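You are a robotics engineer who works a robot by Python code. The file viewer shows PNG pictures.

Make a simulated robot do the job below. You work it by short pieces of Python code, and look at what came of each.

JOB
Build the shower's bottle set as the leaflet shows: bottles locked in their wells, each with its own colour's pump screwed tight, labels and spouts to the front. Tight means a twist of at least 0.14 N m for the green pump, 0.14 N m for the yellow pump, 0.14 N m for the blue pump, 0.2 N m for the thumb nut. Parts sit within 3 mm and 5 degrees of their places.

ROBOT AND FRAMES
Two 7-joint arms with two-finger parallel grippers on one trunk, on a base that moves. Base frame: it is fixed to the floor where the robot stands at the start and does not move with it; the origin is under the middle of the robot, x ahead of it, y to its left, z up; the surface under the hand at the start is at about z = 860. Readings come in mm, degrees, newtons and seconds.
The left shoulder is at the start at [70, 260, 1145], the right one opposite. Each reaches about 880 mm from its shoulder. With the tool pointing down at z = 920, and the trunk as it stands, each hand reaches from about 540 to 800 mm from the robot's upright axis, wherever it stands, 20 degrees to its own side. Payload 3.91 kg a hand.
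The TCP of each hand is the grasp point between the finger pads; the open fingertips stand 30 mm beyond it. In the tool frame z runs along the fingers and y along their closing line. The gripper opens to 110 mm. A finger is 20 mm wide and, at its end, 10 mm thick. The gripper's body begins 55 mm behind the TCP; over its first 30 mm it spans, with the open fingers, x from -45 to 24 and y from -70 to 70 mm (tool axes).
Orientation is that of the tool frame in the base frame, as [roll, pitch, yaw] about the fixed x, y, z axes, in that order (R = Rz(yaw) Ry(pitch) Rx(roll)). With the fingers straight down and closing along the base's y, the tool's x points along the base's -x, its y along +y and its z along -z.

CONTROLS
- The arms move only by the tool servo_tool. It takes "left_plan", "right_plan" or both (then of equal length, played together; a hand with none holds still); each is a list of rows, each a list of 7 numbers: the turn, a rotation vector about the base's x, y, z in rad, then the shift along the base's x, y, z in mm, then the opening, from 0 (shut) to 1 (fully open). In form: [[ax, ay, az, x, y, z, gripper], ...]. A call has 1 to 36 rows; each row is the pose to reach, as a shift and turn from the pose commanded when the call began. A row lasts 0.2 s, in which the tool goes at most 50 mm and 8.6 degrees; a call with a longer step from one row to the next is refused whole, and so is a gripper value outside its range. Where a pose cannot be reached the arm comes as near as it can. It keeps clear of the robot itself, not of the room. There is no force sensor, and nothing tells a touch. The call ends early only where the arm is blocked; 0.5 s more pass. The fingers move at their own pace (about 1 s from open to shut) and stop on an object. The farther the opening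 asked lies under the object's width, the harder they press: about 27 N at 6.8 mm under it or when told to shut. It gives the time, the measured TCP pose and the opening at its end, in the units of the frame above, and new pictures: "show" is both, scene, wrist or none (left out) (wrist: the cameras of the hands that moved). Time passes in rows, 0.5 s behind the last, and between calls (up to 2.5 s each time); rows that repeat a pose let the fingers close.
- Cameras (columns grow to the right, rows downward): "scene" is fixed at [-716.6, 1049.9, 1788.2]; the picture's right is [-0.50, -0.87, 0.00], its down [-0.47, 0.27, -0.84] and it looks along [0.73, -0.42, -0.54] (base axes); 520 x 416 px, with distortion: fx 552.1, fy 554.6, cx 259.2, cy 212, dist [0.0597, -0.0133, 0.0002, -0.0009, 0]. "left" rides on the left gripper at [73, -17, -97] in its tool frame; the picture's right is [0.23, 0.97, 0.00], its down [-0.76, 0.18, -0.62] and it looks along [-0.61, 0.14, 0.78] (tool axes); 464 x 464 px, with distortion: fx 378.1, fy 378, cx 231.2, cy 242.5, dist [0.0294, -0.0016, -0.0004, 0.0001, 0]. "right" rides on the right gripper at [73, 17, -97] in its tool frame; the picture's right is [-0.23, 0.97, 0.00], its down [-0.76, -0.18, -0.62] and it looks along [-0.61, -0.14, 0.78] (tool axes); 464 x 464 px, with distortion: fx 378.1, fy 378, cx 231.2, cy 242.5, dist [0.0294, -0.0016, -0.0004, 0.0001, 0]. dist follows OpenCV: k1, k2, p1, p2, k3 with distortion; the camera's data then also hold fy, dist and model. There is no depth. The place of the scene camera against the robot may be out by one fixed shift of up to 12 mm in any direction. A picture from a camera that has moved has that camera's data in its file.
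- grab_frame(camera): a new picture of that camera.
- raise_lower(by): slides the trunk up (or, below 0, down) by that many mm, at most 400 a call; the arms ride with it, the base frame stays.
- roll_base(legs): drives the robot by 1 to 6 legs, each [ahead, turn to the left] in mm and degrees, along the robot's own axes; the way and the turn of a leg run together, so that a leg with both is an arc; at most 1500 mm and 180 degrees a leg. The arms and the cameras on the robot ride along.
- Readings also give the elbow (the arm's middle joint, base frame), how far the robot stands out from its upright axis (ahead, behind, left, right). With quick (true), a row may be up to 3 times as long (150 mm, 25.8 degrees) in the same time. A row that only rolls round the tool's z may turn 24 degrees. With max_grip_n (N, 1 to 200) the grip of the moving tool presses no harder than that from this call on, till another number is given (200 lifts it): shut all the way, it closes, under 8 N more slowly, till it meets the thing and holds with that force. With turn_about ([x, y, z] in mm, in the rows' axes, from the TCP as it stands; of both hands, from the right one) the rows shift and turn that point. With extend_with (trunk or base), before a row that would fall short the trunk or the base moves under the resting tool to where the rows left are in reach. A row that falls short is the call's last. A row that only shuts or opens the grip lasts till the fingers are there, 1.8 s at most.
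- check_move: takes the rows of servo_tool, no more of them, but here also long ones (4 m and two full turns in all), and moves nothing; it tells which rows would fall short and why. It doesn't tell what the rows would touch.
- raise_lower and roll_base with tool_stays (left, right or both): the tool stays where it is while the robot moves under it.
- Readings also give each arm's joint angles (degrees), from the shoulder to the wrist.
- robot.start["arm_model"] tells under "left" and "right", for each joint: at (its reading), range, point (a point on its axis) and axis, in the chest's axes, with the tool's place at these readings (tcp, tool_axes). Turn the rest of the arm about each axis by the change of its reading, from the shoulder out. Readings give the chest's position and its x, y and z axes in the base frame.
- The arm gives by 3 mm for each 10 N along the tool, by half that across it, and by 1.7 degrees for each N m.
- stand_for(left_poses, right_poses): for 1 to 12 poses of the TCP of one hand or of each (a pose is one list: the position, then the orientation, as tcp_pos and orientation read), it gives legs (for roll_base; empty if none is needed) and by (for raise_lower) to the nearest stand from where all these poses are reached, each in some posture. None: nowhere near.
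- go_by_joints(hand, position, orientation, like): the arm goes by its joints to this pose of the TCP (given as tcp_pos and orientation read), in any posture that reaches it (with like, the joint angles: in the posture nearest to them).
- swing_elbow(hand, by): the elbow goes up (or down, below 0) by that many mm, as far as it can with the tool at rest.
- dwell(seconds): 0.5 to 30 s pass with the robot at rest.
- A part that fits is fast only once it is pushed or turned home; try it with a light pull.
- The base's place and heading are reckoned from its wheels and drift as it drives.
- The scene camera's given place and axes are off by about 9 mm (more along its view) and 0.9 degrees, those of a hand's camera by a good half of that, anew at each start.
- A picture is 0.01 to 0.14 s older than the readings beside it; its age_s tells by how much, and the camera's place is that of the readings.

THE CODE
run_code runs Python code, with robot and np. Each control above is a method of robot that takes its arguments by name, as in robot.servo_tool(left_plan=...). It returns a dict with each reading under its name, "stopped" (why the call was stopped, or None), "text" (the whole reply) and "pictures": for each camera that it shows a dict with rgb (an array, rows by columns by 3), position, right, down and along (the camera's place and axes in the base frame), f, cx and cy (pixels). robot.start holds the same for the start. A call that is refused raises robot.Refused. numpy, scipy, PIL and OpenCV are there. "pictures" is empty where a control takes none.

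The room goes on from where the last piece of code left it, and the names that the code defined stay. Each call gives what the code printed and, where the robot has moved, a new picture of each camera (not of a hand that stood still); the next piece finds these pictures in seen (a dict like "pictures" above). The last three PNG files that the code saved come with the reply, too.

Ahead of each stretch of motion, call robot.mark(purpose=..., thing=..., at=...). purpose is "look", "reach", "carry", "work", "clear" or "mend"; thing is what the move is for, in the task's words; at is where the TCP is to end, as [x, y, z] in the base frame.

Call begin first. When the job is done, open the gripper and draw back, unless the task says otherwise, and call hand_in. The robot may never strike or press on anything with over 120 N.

Request:
begin()

```text
The code runs in /workdir/runs/start0.
time_s: 0.0
left_tcp_pos: [325.5, 457.0, 1175.4]
left_orientation: [179.9, 0.0, -180.0]
left_opening: 109.9
left_joint angles: [5.2, 138.5, 12.1, 120.2, -74.0, 49.3, 130.8]
left_elbow: [73.7, 505.3, 1437.0]
right_tcp_pos: [450.5, 74.5, 1228.3]
right_orientation: [180.0, 0.0, -180.0]
right_opening: 109.9
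right_joint angles: [153.8, -16.5, -126.5, 72.8, -46.5, 73.8, -171.0]
right_elbow: [244.4, -131.7, 1456.4]
trunk travel left (down, up): [-655.0, 285.0]
robot x, y, heading: [-0.5, -2.5, 0.1]
stands out: [496.0, 284.0, 588.0, 331.0]
chest position: [0.3, -0.1, 1144.9]
chest axes: [[1.0, 0.0, -0.0001], [0.0, 1.0, -0.0003], [0.0001, 0.0003, 1.0]]
at 0 s; pictures: scene, right, left
```

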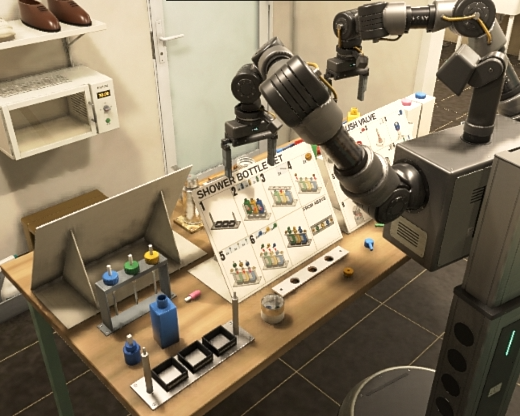

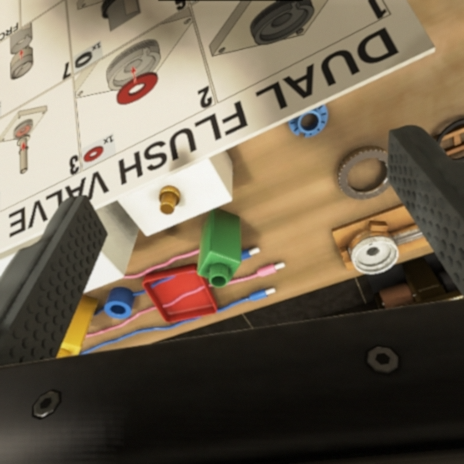

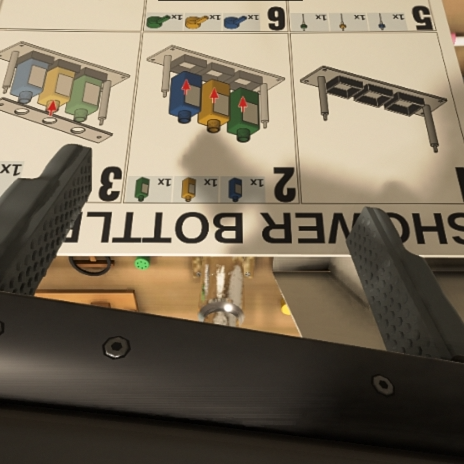

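```python
import cv2, json
from PIL import Image
print(robot.start.keys())
print(robot.start['text'])
P=robot.start['pictures']
for k,v in P.items():
    print(k,{a:b for a,b in v.items() if a!='rgb'})
print(robot.start['arm_model'])
def up(rgb,name,box=None,s=3,rot=False):
    im=Image.fromarray(np.asarray(rgb).astype(np.uint8))
    if box: im=im.crop(box)
    im=im.resize((int(im.width*s),int(im.height*s)),Image.LANCZOS)
    if rot: im=im.rotate(180)
    im.save(name)
up(P['scene']['rgb'],'a.png',None,3)
up(P['scene']['rgb'],'b.png',(180,130,360,310),7)
up(P['left']['rgb'],'c.png',None,3,True)
```

```text
dict_keys(['stopped', 'text', 'time_s', 'left_tcp_pos', 'left_orientation', 'left_opening', 'left_joint angles', 'left_elbow', 'right_tcp_pos', 'right_orientation', 'right_opening', 'right_joint angles', 'right_elbow', 'trunk travel left (down, up)', 'robot x, y, heading', 'stands out', 'chest position', 'chest axes', 'pictures', 'arm_model'])
time_s: 0.0
left_tcp_pos: [325.5, 457.0, 1175.4]
left_orientation: [179.9, 0.0, -180.0]
left_opening: 109.9
left_joint angles: [5.2, 138.5, 12.1, 120.2, -74.0, 49.3, 130.8]
left_elbow: [73.7, 505.3, 1437.0]
right_tcp_pos: [450.5, 74.5, 1228.3]
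right_orientation: [180.0, 0.0, -180.0]
right_opening: 109.9
right_joint angles: [153.8, -16.5, -126.5, 72.8, -46.5, 73.8, -171.0]
right_elbow: [244.4, -131.7, 1456.4]
trunk travel left (down, up): [-655.0, 285.0]
robot x, y, heading: [-0.5, -2.5, 0.1]
stands out: [496.0, 284.0, 588.0, 331.0]
chest position: [0.3, -0.1, 1144.9]
chest axes: [[1.0, 0.0, -0.0001], [0.0, 1.0, -0.0003], [0.0001, 0.0003, 1.0]]
scene {'position': array([-716.6, 1049.9, 1788.2]), 'right': array([-0.4979, -0.8672,  0.    ]), 'down': array([-0.4685,  0.269 , -0.8416]), 'along': array([ 0.7298, -0.419 , -0.5402]), 'f': 552.1, 'cx': 259.2, 'cy': 212.0, 'fy': 554.6, 'dist': array([ 0.0597, -0.0133,  0.0002, -0.0009,  0.    ]), 'model': 'radial', 'age_s': 0.045}
right {'position': array([ 376.7,   92.6, 1325.7]), 'right': array([ 0.2275,  0.9738, -0.0014]), 'down': array([ 0.7613, -0.177 ,  0.6237]), 'along': array([ 0.6072, -0.143 , -0.7816]), 'f': 378.1, 'cx': 231.2, 'cy': 242.5, 'fy': 378.0, 'dist': array([ 0.0294, -0.0016, -0.0004,  0.0001,  0.    ]), 'model': 'radial', 'age_s': 0.024}
left {'position': array([ 254.8,  441.1, 1273.5]), 'right': array([-2.280e-01,  9.737e-01,  2.000e-04]), 'down': array([0.7615, 0.1782, 0.6231]), 'along': array([ 0.6067,  0.1422, -0.7821]), 'f': 378.1, 'cx': 231.2, 'cy': 242.5, 'fy': 378.0, 'dist': array([ 0.0294, -0.0016, -0.0004,  0.0001,  0.    ]), 'model': 'radial', 'age_s': 0.045}
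{'left': {'at': [5.19, 138.47, 12.13, 120.23, -74.05, 49.34, 130.76], 'range': [[-66.0, 170.0], [-23.0, 147.0], [-147.0, 147.0], [2.0, 144.0], [-84.0, 84.0], [-115.0, 115.0], [-172.0, 172.0]], 'point': [[69.9, 187.5, 0.1], [69.9, 259.9, 0.1], [62.2, 335.1, 84.8], [74.0, 505.8, 289.4], [287.8, 412.1, 271.4], [326.2, 456.6, 220.9], [326.2, 456.6, 165.9]], 'axis': [[0.0, -1.0, -0.0003], [0.9959, 0.0, 0.0906], [0.0678, -0.6628, -0.7457], [0.268, 0.7321, -0.6263], [-0.4252, -0.4934, -0.7588], [-0.7575, 0.6528, 0.0001], [-0.0001, -0.0003, 1.0]], 'slides': [False, False, False, False, False, False, False], 'tcp': [326.2, 456.7, 30.9], 'tool_axes': [[-1.0, -0.0002, -0.0001], [-0.0002, 1.0, 0.0003], [0.0001, 0.0003, -1.0]]}, 'right': {'at': [153.83, -16.53, -126.51, 72.79, -46.5, 73.79, -170.97], 'range': [[-66.0, 170.0], [-23.0, 147.0], [-147.0, 147.0], [2.0, 144.0], [-84.0, 84.0], [-115.0, 115.0], [-172.0, 172.0]], 'point': [[69.9, -188.1, 0.0], [69.9, -260.4, 0.0], [117.9, -228.2, 97.7], [243.3, -129.0, 311.1], [376.9, 62.7, 296.4], [450.4, 74.4, 274.7], [450.4, 74.4, 219.7]], 'axis': [[0.0, -1.0, -0.0003], [0.8975, 0.0001, -0.441], [0.4228, 0.2843, 0.8605], [-0.796, 0.5704, 0.2026], [0.2757, 0.0435, 0.9603], [-0.1571, 0.9876, 0.0003], [0.0001, 0.0003, -1.0]], 'slides': [False, False, False, False, False, False, False], 'tcp': [450.4, 74.5, 84.7], 'tool_axes': [[-1.0, -0.0001, -0.0001], [-0.0001, 1.0, 0.0003], [0.0001, 0.0003, -1.0]]}}
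at 0 s; pictures: a.png, b.png, c.png
```

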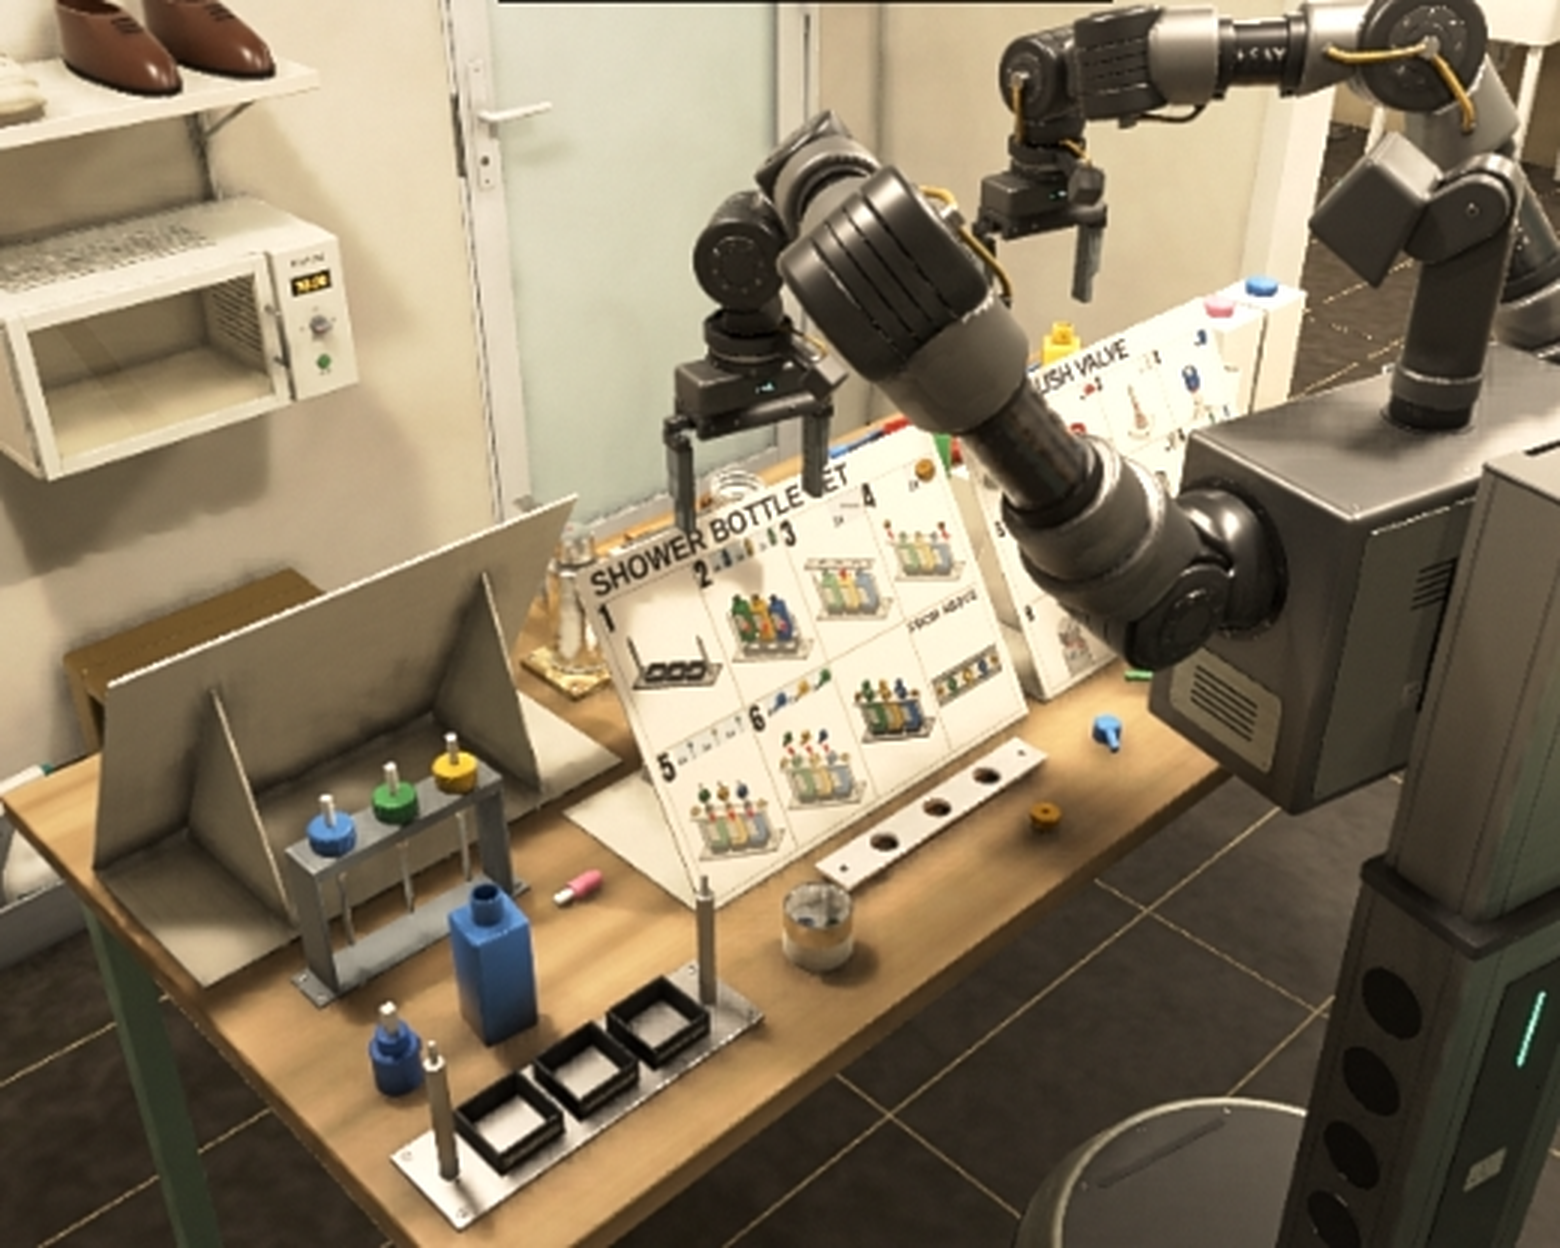

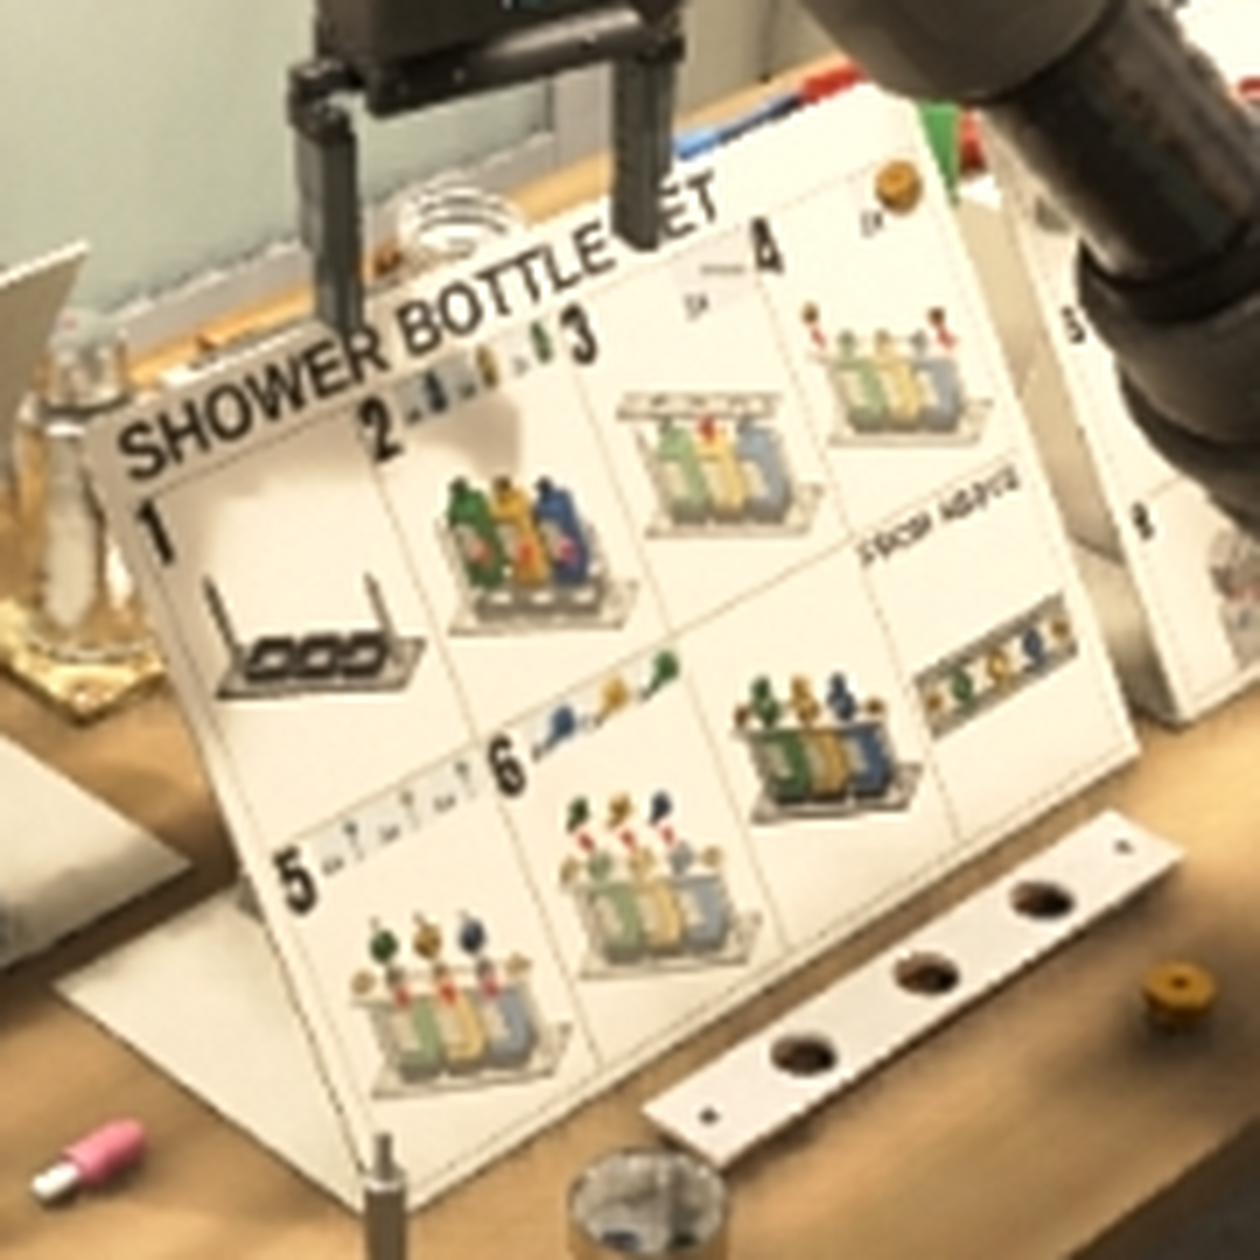

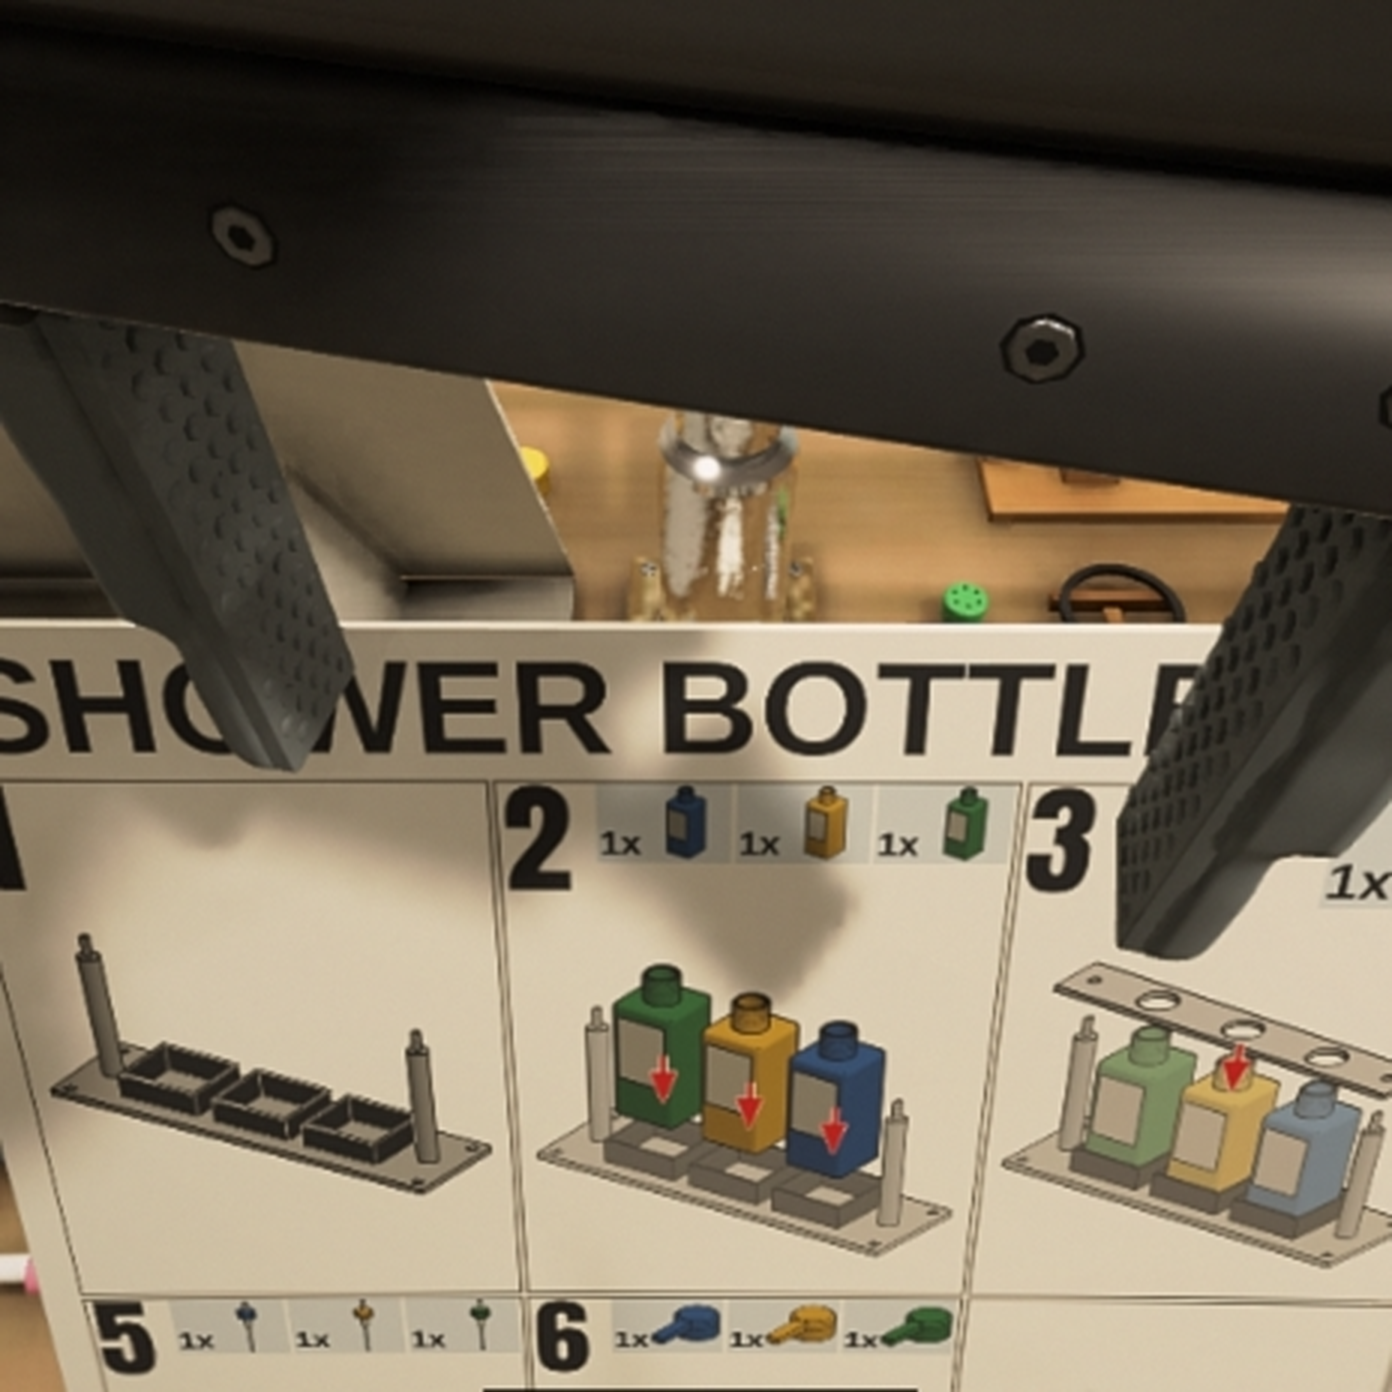

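```python
from scipy.spatial.transform import Rotation as Rot
np.set_printoptions(precision=1,suppress=True,linewidth=160)
def K(c): return np.array([[c['f'],0,c['cx']],[0,c.get('fy',c['f']),c['cy']],[0,0,1.]])
def Rc(c): return np.array([c['right'],c['down'],c['along']],float)
def ray(c,u,v):
    p=cv2.undistortPoints(np.array([[[u,v]]],float),K(c),np.array(c['dist'],float))[0,0]
    d=Rc(c).T@np.array([p[0],p[1],1.]); return d/np.linalg.norm(d)
def hit(c,u,v,z):
    d=ray(c,u,v); o=np.array(c['position'],float); return o+d*(z-o[2])/d[2]
def proj(c,X):
    X=np.atleast_2d(np.array(X,float)); Y=(X-np.array(c['position']))@Rc(c).T
    p,_=cv2.projectPoints(Y,np.zeros(3),np.zeros(3),K(c),np.array(c['dist'],float)); return p[:,0].squeeze()
def tri(obs):
    A=np.zeros((3,3));b=np.zeros(3)
    for c,u,v in obs:
        d=ray(c,u,v);M=np.eye(3)-np.outer(d,d);A+=M;b+=M@np.array(c['position'])
    X=np.linalg.solve(A,b)
    return X,[np.round(proj(c,X)-[u,v],1) for c,u,v in obs]
S0=P['scene'];L0=P['left'];R0=P['right']
def s3(u,v,z=860): return hit(S0,(u+.5)/3-.5,(v+.5)/3-.5,z)
for n,(u,v,z) in dict(base_fl=(460,1226,863),base_bl=(392,1157,863),base_fr=(763,1017,863),base_br=(692,963,863),postL=(449,1175,863),postR=(708,1000,863),w1=(510,1112,880),w2=(587,1060,880),w3=(658,1010,880),bluebot=(497,1025,860),bluepump=(397,1075,860),cup=(818,950,860),bar1=(843,868,864),bar2=(1021,754,864),nut=(1045,816,870),bluespout=(1106,730,870),pink=(580,886,865),rackL=(315,990,860),rackR=(510,885,860),tabcorner=(5,797,860),tabedge1=(570,1245,860),tabedge2=(1225,770,860),tabedge3=(420,1245,860),leafBL=(700,905,860),leafBR=(1028,715,860),green=(1138,676,865),leaf2BL=(1045,698,860)).items():
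    print(n,s3(u,v,z))
for n,(u,v,z) in dict(greenbot=(220,240,860),greentop=(219,274,970),nut=(169,197,900),yellow=(75,325,900),edge1=(100,350,860),edge2=(330,285,860)).items():
    print('R',n,hit(R0,u,v,z))
up(R0['rgb'],'a.png',None,3,True)
up(S0['rgb'],'b.png',(300,70,460,290),6)
up(S0['rgb'],'c.png',(80,230,300,416),6)
```

```text
base_fl [ 14.8 873.1 863. ]
base_bl [ 91.9 893.7 863. ]
base_fr [ 77.1 607.8 863. ]
base_br [155.5 628.1 863. ]
postL [ 57.6 865.1 863. ]
postR [113.7 635.8 863. ]
w1 [ 72.9 813.1 880. ]
w2 [ 89.6 747.  880. ]
w3 [108.1 680.7 880. ]
bluebot [173.6 784.9 860. ]
bluepump [164.1 866.1 860. ]
cup [121.  532.6 860. ]
bar1 [191.5 465.5 864. ]
bar2 [245.9 237.4 864. ]
nut [156.5 279.1 870. ]
bluespout [230.2 150.5 870. ]
pink [280.9 668.4 865. ]
rackL [278.9 892.6 860. ]
rackR [316.8 716.6 860. ]
tabcorner [ 652.8 1058.9  860. ]
tabedge1 [-33.2 815.5 860. ]
tabedge2 [137.7  86.2 860. ]
tabedge3 [ 16.5 900.3 860. ]
leafBL [215.1 590.  860. ]
leafBR [297.1 190.2 860. ]
green [291.   59.8 865. ]
leaf2BL [311.8 158.3 860. ]
R greenbot [729.6  -8.6 860. ]
R greentop [700.1   0.4 970. ]
R nut [614.5 -47.4 900. ]
R yellow [ 824.4 -290.7  900. ]
R edge1 [ 949.8 -314.9  860. ]
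R edge2 [868.5 152.1 860. ]
at 0 s; pictures: a.png, b.png, c.png
```

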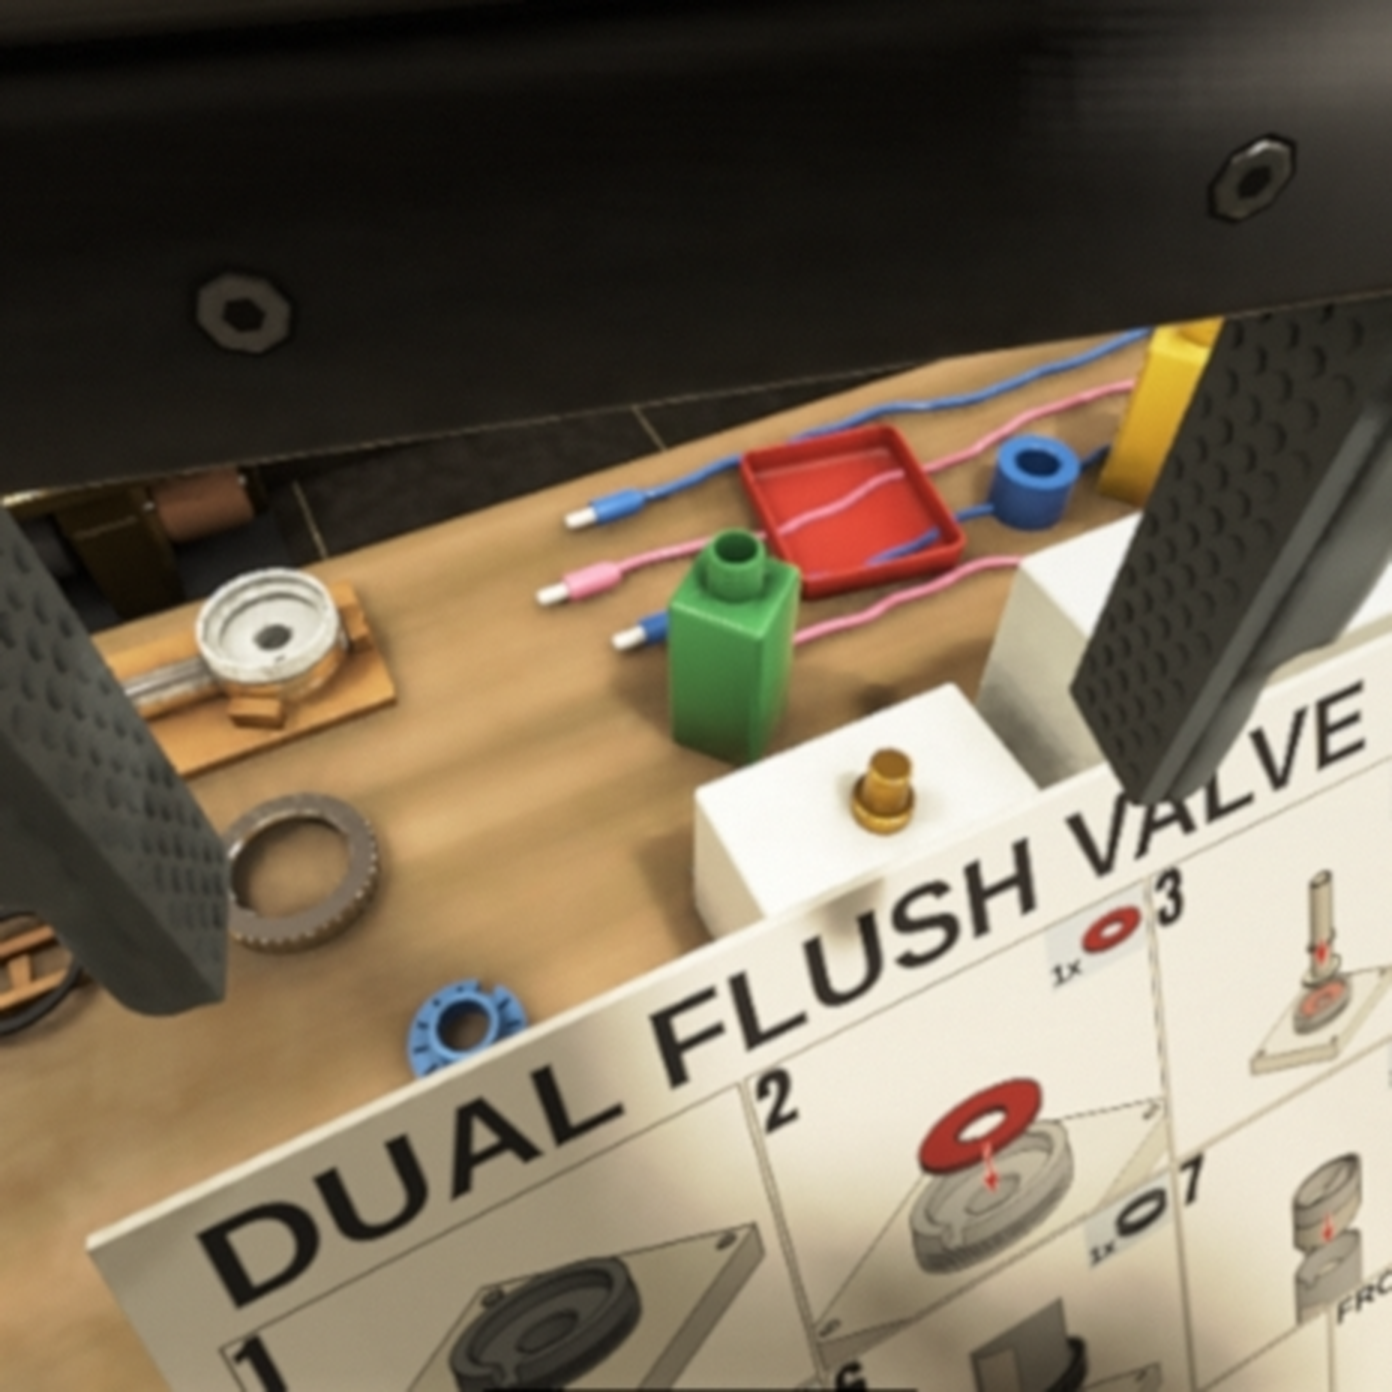

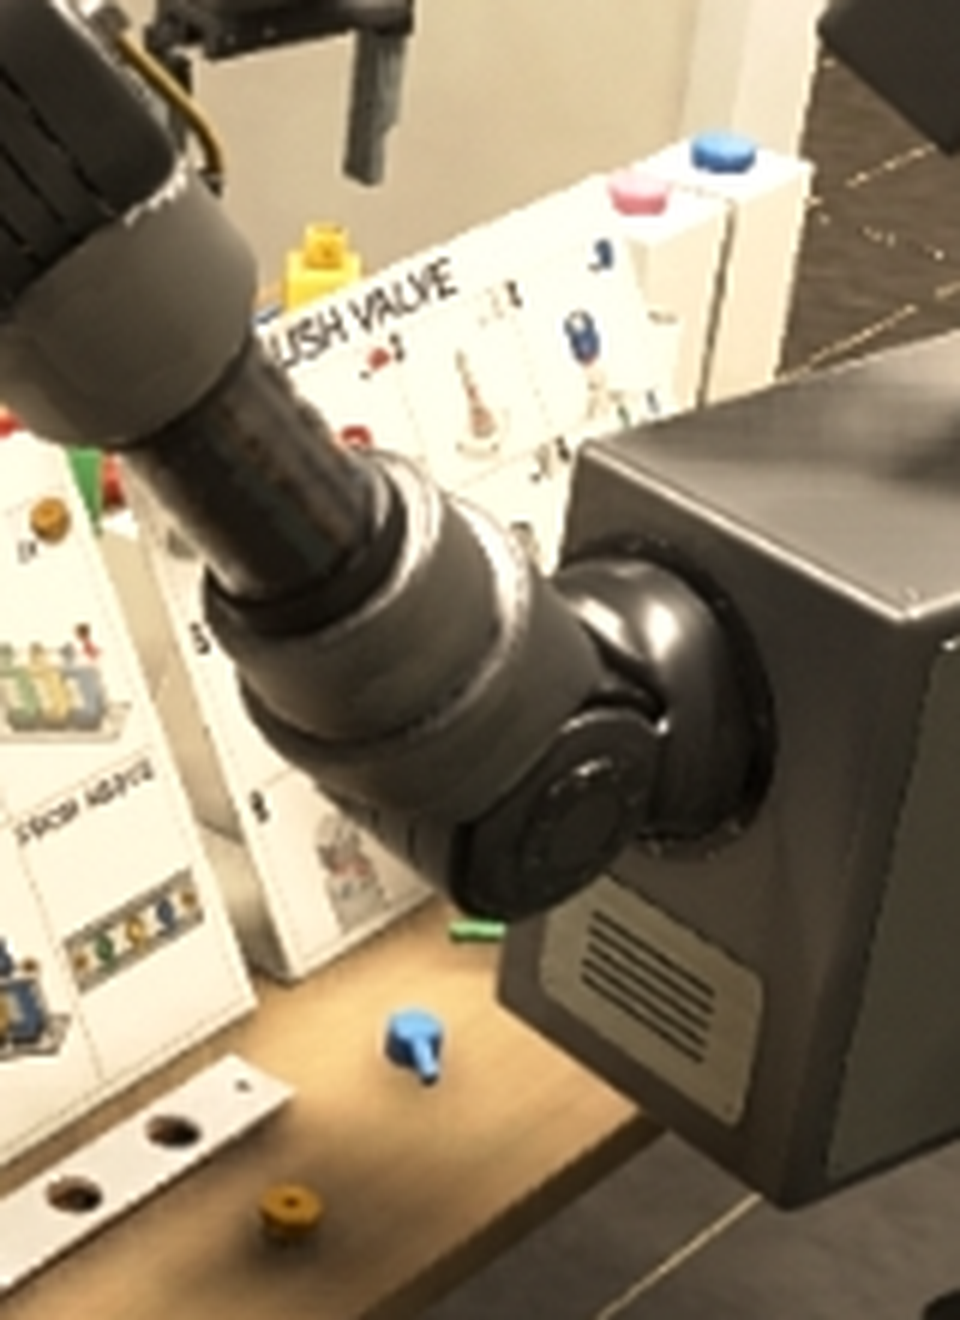

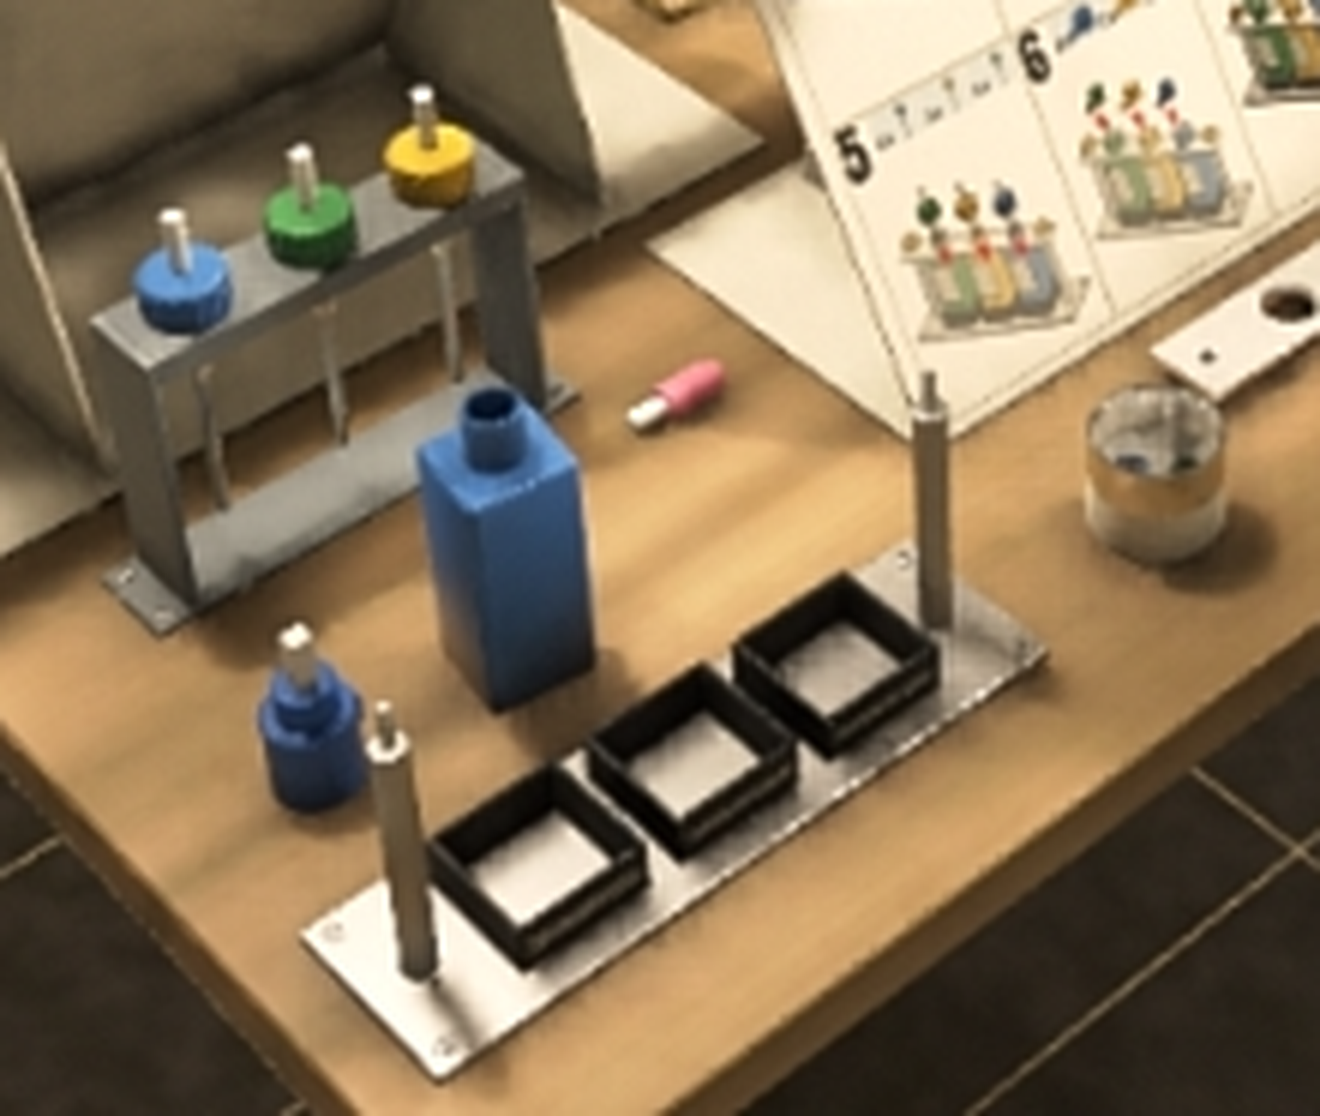

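```python
AM=robot.start['arm_model']
def RPY(o): return Rot.from_euler('xyz',o,degrees=True).as_matrix()
def fk(side,q):
    m=AM[side];R=np.eye(3);t=np.zeros(3);pts=[];axs=[]
    for i in range(7):
        p=R@np.array(m['point'][i])+t;a=R@np.array(m['axis'][i]);a/=np.linalg.norm(a)
        pts.append(p);axs.append(a)
        Q=Rot.from_rotvec(a*np.radians(q[i]-m['at'][i])).as_matrix()
        R=Q@R;t=Q@(t-p)+p
    return R@np.array(m['tcp'])+t,R@np.array(m['tool_axes']).T,np.array(pts),np.array(axs)
for s in('left','right'):
    print(fk(s,np.zeros(7)))
# check finger tips in the scene picture
for s in('left','right'):
    p=np.array(robot.start[s+'_tcp_pos']);R=RPY(robot.start[s+'_orientation'])
    print(s,(proj(S0,[p+R@[0,60,30],p+R@[0,-60,30]])+.5)*3-.5)
def c3(u,v): return ((1392-u)/3-.5,(1392-v)/3-.5)
def b7(u,v): return (180+u/7-.5,130+v/7-.5)
# shower leaflet: grid crossings
for n,a,b in [('1/2 top',(489,780),(356,402)),('2/3 top',(1022,783),(556,303)),('1/2 mid',(527,1296),(478,738)),('2/3 mid',(962,1298),(677,636)),('1 mid',(80,1294),(262,852))]:
    print(n,tri([(L0,*c3(*a)),(S0,*b7(*b))]))
def b6(u,v): return (300+u/6-.5,70+v/6-.5)
print('red washer icon',tri([(R0,*c3(1110,930)),(S0,*b6(378,358))]))
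print('3',tri([(R0,*c3(1168,897)),(S0,*b6(397,347))]))
print('E',tri([(R0,*c3(1340,722)),(S0,*b6(443,277))]))
print('yellow shoulder',tri([(R0,*c3(1155,340)),(S0,*b6(288,262))]))
```

```text
(array([  70. ,  260.4, -877.9]), array([[-1., -0.,  0.],
       [-0.,  1.,  0.],
       [-0.,  0., -1.]]), array([[  69.9,  187.5,    0.1],
       [  69.9,  259.9,    0.1],
       [  69.9,  260. , -113.4],
       [ 100.9,  260.1, -378.3],
       [  70. ,  260.2, -610.4],
       [  70. ,  260.3, -687.9],
       [  70. ,  260.3, -742.9]]), array([[ 0., -1., -0.],
       [ 1.,  0.,  0.],
       [-0., -0.,  1.],
       [ 0., -1., -0.],
       [ 1., -0.,  0.],
       [-0., -1., -0.],
       [-0., -0.,  1.]]))
(array([  69.9, -260.2, -878. ]), array([[-1., -0., -0.],
       [-0.,  1.,  0.],
       [ 0.,  0., -1.]]), array([[  69.9, -188.1,    0. ],
       [  69.9, -260.4,   -0. ],
       [  69.9, -260.4, -113.6],
       [ 100.9, -260.4, -378.4],
       [  69.9, -260.3, -610.5],
       [  69.9, -260.3, -688. ],
       [  69.9, -260.3, -743. ]]), array([[ 0., -1., -0.],
       [-1., -0., -0.],
       [ 0.,  0., -1.],
       [ 0., -1., -0.],
       [-1., -0.,  0.],
       [ 0., -1., -0.],
       [-0.,  0., -1.]]))
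left [[707.9 523.6]
 [835.3 489.1]]
right [[1005.9  318.6]
 [1107.   294.5]]
1/2 top (array([ 365.3,  510.1, 1086.2]), [array([1.9, 4.6]), array([0.9, 0.7])])
2/3 top (array([ 387.6,  411. , 1089.1]), [array([5.9, 7.2]), array([1.9, 0.7])])
1/2 mid (array([298.3, 495.1, 975. ]), [array([4.2, 6.6]), array([1.9, 0.5])])
2/3 mid (array([319.8, 397.3, 976.4]), [array([5.6, 5.4]), array([ 1.8, -0. ])])
1 mid (array([275.7, 595.2, 974.6]), [array([2.5, 5.7]), array([1.5, 0.7])])
red washer icon (array([ 472.9,  -12.6, 1087.4]), [array([20.4,  6. ]), array([ 4.4, -0.5])])
3 (array([ 476. ,  -27.2, 1089.8]), [array([21.,  5.]), array([ 4.4, -0.7])])
E (array([ 494.8,  -68.8, 1114.9]), [array([23.6,  0.6]), array([ 4.3, -1.6])])
yellow shoulder (array([ 842.5, -257.8,  951. ]), [array([10. ,  3.5]), array([4.3, 0.6])])
at 0 s; pictures: none, as the robot has not moved
```

```python
from scipy.optimize import least_squares
def adj(c,x):
    d=dict(c);Q=Rot.from_rotvec(np.radians(x[3:6])).as_matrix()
    d['position']=np.array(c['position'])+x[:3]
    for k in('right','down','along'): d[k]=Q@np.array(c[k])
    return d
def a3(u,v): return ((u+.5)/3-.5,(v+.5)/3-.5)
pl=np.array(robot.start['left_tcp_pos']);pr=np.array(robot.start['right_tcp_pos'])
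tips=[(pl+[0,60,-30],a3(686,528)),(pl+[0,-60,-30],a3(816,494)),(pr+[0,-60,-30],a3(1083,299))]
pairs=[(L0,c3(489,780),b7(356,402)),(L0,c3(1022,783),b7(556,303)),(L0,c3(527,1296),b7(478,738)),(L0,c3(962,1298),b7(677,636)),(R0,c3(1110,930),b6(378,358)),(R0,c3(1168,897),b6(397,347)),(R0,c3(1340,722),b6(443,277)),(R0,c3(1155,340),b6(288,262))]
def res(x):
    S=adj(S0,x);r=[]
    for X,uv in tips: r+=list(proj(S,X)-uv)
    for c,a,b in pairs:
        X,e=tri([(c,*a),(S,*b)]);r+=list((proj(S,X)-b)/1.5)
    return np.r_[r,x[:3]/10,x[3:]/.6]
o=least_squares(res,np.zeros(6),diff_step=None,x_scale=[10,10,10,1,1,1]);SX=o.x;print(SX,o.fun)
S1=adj(S0,SX)
TH=np.radians(13.2);TA=np.array([np.cos(TH),np.sin(TH),0]);TB=np.array([-np.sin(TH),np.cos(TH),0])
def ab(p): return np.array([p@TA,p@TB,p[2]])
def xyz(a,b,z): return TA*a+TB*b+np.array([0,0,z])
def hity(c,u,v,y):
    d=ray(c,u,v);o=np.array(c['position']);return o+d*(y-o[1])/d[1]
for n,uv in dict(cfb=(1150,712),cft=(1197,430),cbb=(1295,812),cbt=(1355,522)).items(): print(n,hity(S1,*a3(*uv),175))
for n,uv in dict(colf=(1487,470),colf2=(1385,850),colf3=(1365,920),colf4=(1280,1245),colb=(1490,950)).items(): print(n,hity(S1,*a3(*uv),75))
for n,(u,v,z) in dict(base_fl=(460,1226,863),base_bl=(392,1157,863),base_fr=(763,1017,863),base_br=(692,963,863),postL=(449,1175,863),postR=(708,1000,863),w1=(510,1112,880),w2=(587,1060,880),w3=(658,1010,880),bluebot=(497,1020,860),bluepump=(397,1075,860),cup=(818,950,860),bar1=(843,868,864),bar2=(1021,754,864),nut=(1045,816,870),bluespout=(1106,730,870),pink=(580,886,865),rackL=(315,990,860),rackR=(510,885,860),tabcorner=(5,797,860),tabedge1=(570,1245,860),tabedge2=(1225,770,860),tabedge3=(420,1245,860),leafBL=(700,905,860),leafBR=(1028,715,860),green=(1138,676,865),leaf2BL=(1045,698,860),leaf1TL=(575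,562,1125),leaf1TR=(930,425,1125),leaf3TL=(110,686,1125),leaf3TR=(577,497,1125),leaf2TR=(1200,300,1125)).items():
    p=hit(S1,*a3(u,v),z);print(n,p,ab(p))
for n,(u,v,z) in dict(yellowthing=(535,470,872),greenthing=(966,600,875),leaftop=(700,622,1125)).items():
    p=hit(L0,*c3(u,v),z);print(n,p,ab(p))
for n,(u,v,z) in dict(gb=(755,763,860),gb2=(672,742,860),gtop=(735,548,985),yb=(1100,495,860),l2=(88,1243,1125),l2b=(1392,640,1125)).items():
    p=hit(R0,*c3(u,v),z);print(n,p,ab(p))
up(L0['rgb'],'a.png',(180,240,340,340),8,True)
```

```text
[-3.1  0.8  1.8 -0.1 -0.1 -0.7] [ 0.6  0.4 -0.4 -0.1  0.2 -0.1 -0.5 -0.4 -0.6 -0.2 -0.6 -0.1 -1.   0.   0.4 -0.   0.4 -0.1  0.5 -0.2  0.6  0.1 -0.3  0.1  0.2 -0.2 -0.2 -1.2]
cfb [129.  175.  963.3]
cft [ 123.6  175.  1232.1]
cbb [-38.8 175.  969.3]
cbt [ -37.3  175.  1226.8]
colf [ -59.2   75.  1250.9]
colf2 [-55.3  75.  900.9]
colf3 [-52.9  75.  822.6]
colf4 [-46.4  75.  393.5]
colb [-164.9   75.   879.7]
base_fl [ 14.5 862.  863. ] [210.9 835.9 863. ]
base_bl [ 92.3 881.5 863. ] [291.1 837.2 863. ]
base_fr [ 74.1 594.5 863. ] [207.9 561.9 863. ]
base_br [153.2 613.8 863. ] [289.3 562.6 863. ]
postL [ 57.4 853.3 863. ] [250.8 817.7 863. ]
postR [111.2 622.1 863. ] [250.3 580.3 863. ]
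w1 [ 72.3 800.9 880. ] [253.2 763.2 880. ]
w2 [ 88.3 734.2 880. ] [253.6 694.7 880. ]
w3 [106.1 667.3 880. ] [255.7 625.5 880. ]
bluebot [178.  769.1 860. ] [349.  708.2 860. ]
bluepump [164.6 852.9 860. ] [355.  792.8 860. ]
cup [117.4 518.2 860. ] [232.6 477.7 860. ]
bar1 [187.7 449.6 864. ] [285.4 394.9 864. ]
bar2 [239.9 219.1 864. ] [283.6 158.6 864. ]
nut [150.3 262.4 870. ] [206.2 221.2 870. ]
bluespout [223.2 131.8 870. ] [247.4  77.4 870. ]
pink [280.  652.5 865. ] [421.6 571.4 865. ]
rackL [280.5 878.  860. ] [473.6 790.7 860. ]
rackR [316.7 700.5 860. ] [468.3 609.7 860. ]
tabcorner [ 659.1 1040.2  860. ] [879.2 862.2 860. ]
tabedge1 [-34.5 804.7 860. ] [150.2 791.3 860. ]
tabedge2 [129.1  68.5 860. ] [141.4  37.2 860. ]
tabedge3 [ 16.5 889.2 860. ] [219.1 862.  860. ]
leafBL [212.8 574.6 860. ] [338.4 510.8 860. ]
leafBR [291.  170.8 860. ] [322.3  99.8 860. ]
green [283.4  39.4 865. ] [285.  -26.4 865. ]
leaf2BL [305.5 138.5 860. ] [329.1  65.1 860. ]
leaf1TL [ 356.4  603.6 1125. ] [ 484.8  506.2 1125. ]
leaf1TR [ 420.4  212.  1125. ] [ 457.8  110.4 1125. ]
leaf3TL [ 362.6  959.  1125. ] [ 572.   850.8 1125. ]
leaf3TR [ 457.   555.4 1125. ] [ 571.7  436.3 1125. ]
leaf2TR [ 527.7 -219.2 1125. ] [ 463.7 -333.9 1125. ]
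yellowthing [672.6 625.9 872. ] [797.8 455.8 872. ]
greenthing [629.5 399.2 875. ] [704.1 244.9 875. ]
leaftop [ 378.9  469.6 1125. ] [ 476.1  370.7 1125. ]
gb [670.9  -6.1 860. ] [ 651.8 -159.1  860. ]
gb2 [692.3  30.9 860. ] [ 681.1 -128.   860. ]
gtop [697.7   0.8 985. ] [ 679.4 -158.6  985. ]
yb [ 808.6 -254.7  860. ] [ 729.1 -432.6  860. ]
l2 [ 439.7  176.9 1125. ] [ 468.5   71.9 1125. ]
l2b [ 503.3 -100.  1125. ] [ 467.2 -212.3 1125. ]
at 0 s; pictures: a.png
```

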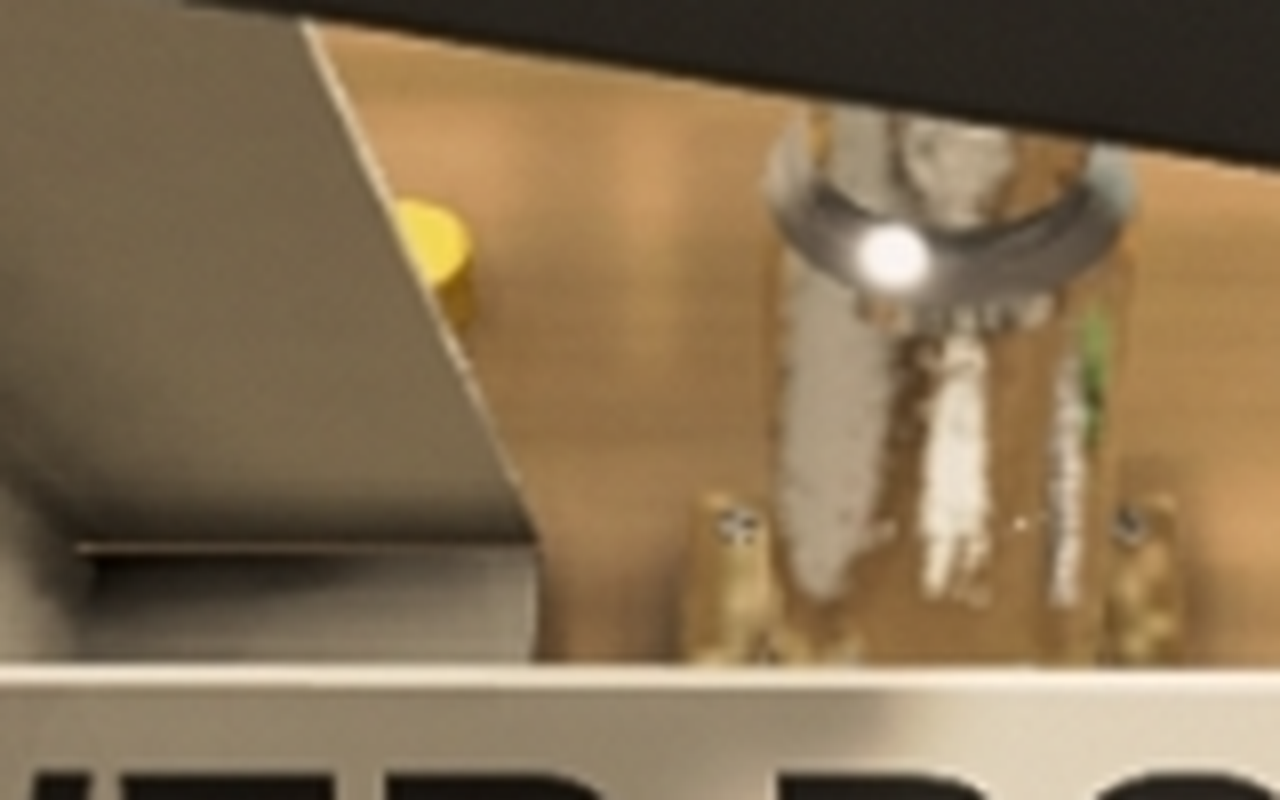

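```python
robot.mark(purpose="reach",thing="green and yellow bottles",at=[450,75,1500])
r=robot.raise_lower(by=275)
print(r['text'])
```

```text
time_s: 3.9
left_tcp_pos: [327.4, 458.2, 1449.3]
left_orientation: [179.9, 0.0, -180.0]
left_opening: 109.9
left_joint angles: [5.3, 138.5, 12.0, 120.1, -74.1, 49.4, 130.5]
left_elbow: [73.5, 508.4, 1706.8]
right_tcp_pos: [452.1, 75.7, 1503.7]
right_orientation: [180.0, -0.1, -180.0]
right_opening: 109.9
right_joint angles: [153.7, -16.7, -126.5, 72.3, -47.3, 74.0, -171.8]
right_elbow: [245.5, -126.8, 1732.5]
trunk travel left (down, up): [-930.0, 10.0]
robot x, y, heading: [-0.5, -2.5, 0.1]
stands out: [497.0, 284.0, 588.0, 330.0]
chest position: [0.1, 0.4, 1420.1]
chest axes: [[1.0, 0.0, -0.0003], [0.0, 1.0, -0.0004], [0.0003, 0.0004, 1.0]]
at 4 s; pictures: scene, right, left
```

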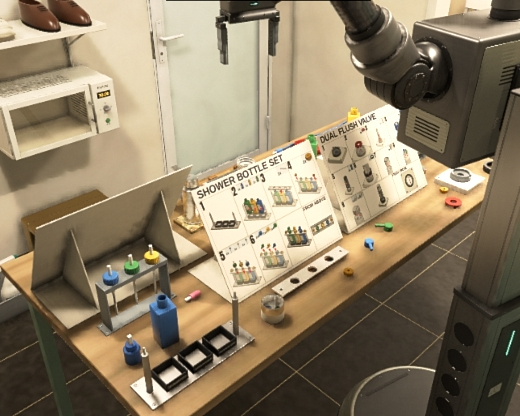

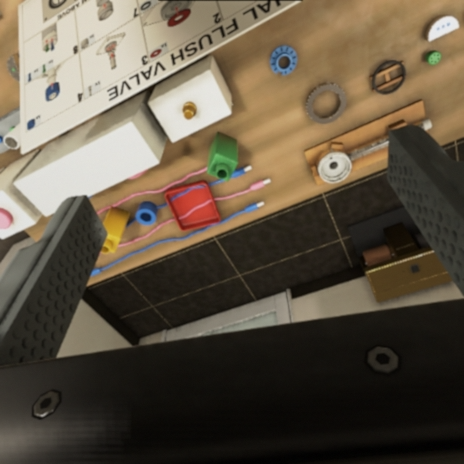

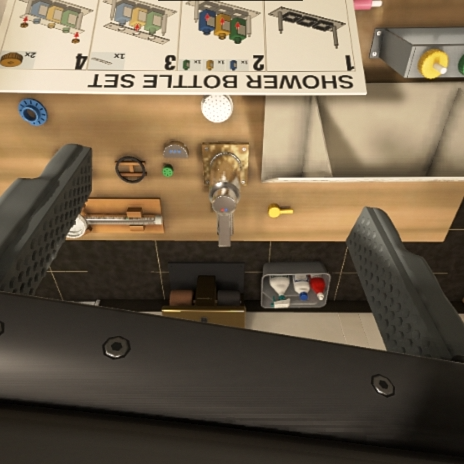

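```python
S2=adj(seen['scene'],SX);L1=seen['left'];R1=seen['right']
up(R1['rgb'],'a.png',(0,0,464,340),3.4,True)
up(L1['rgb'],'b.png',(0,0,464,340),3.4,True)
up(S2['rgb'],'c.png',(280,90,520,310),6)
```

```text
at 4 s; pictures: a.png, b.png, c.png
```

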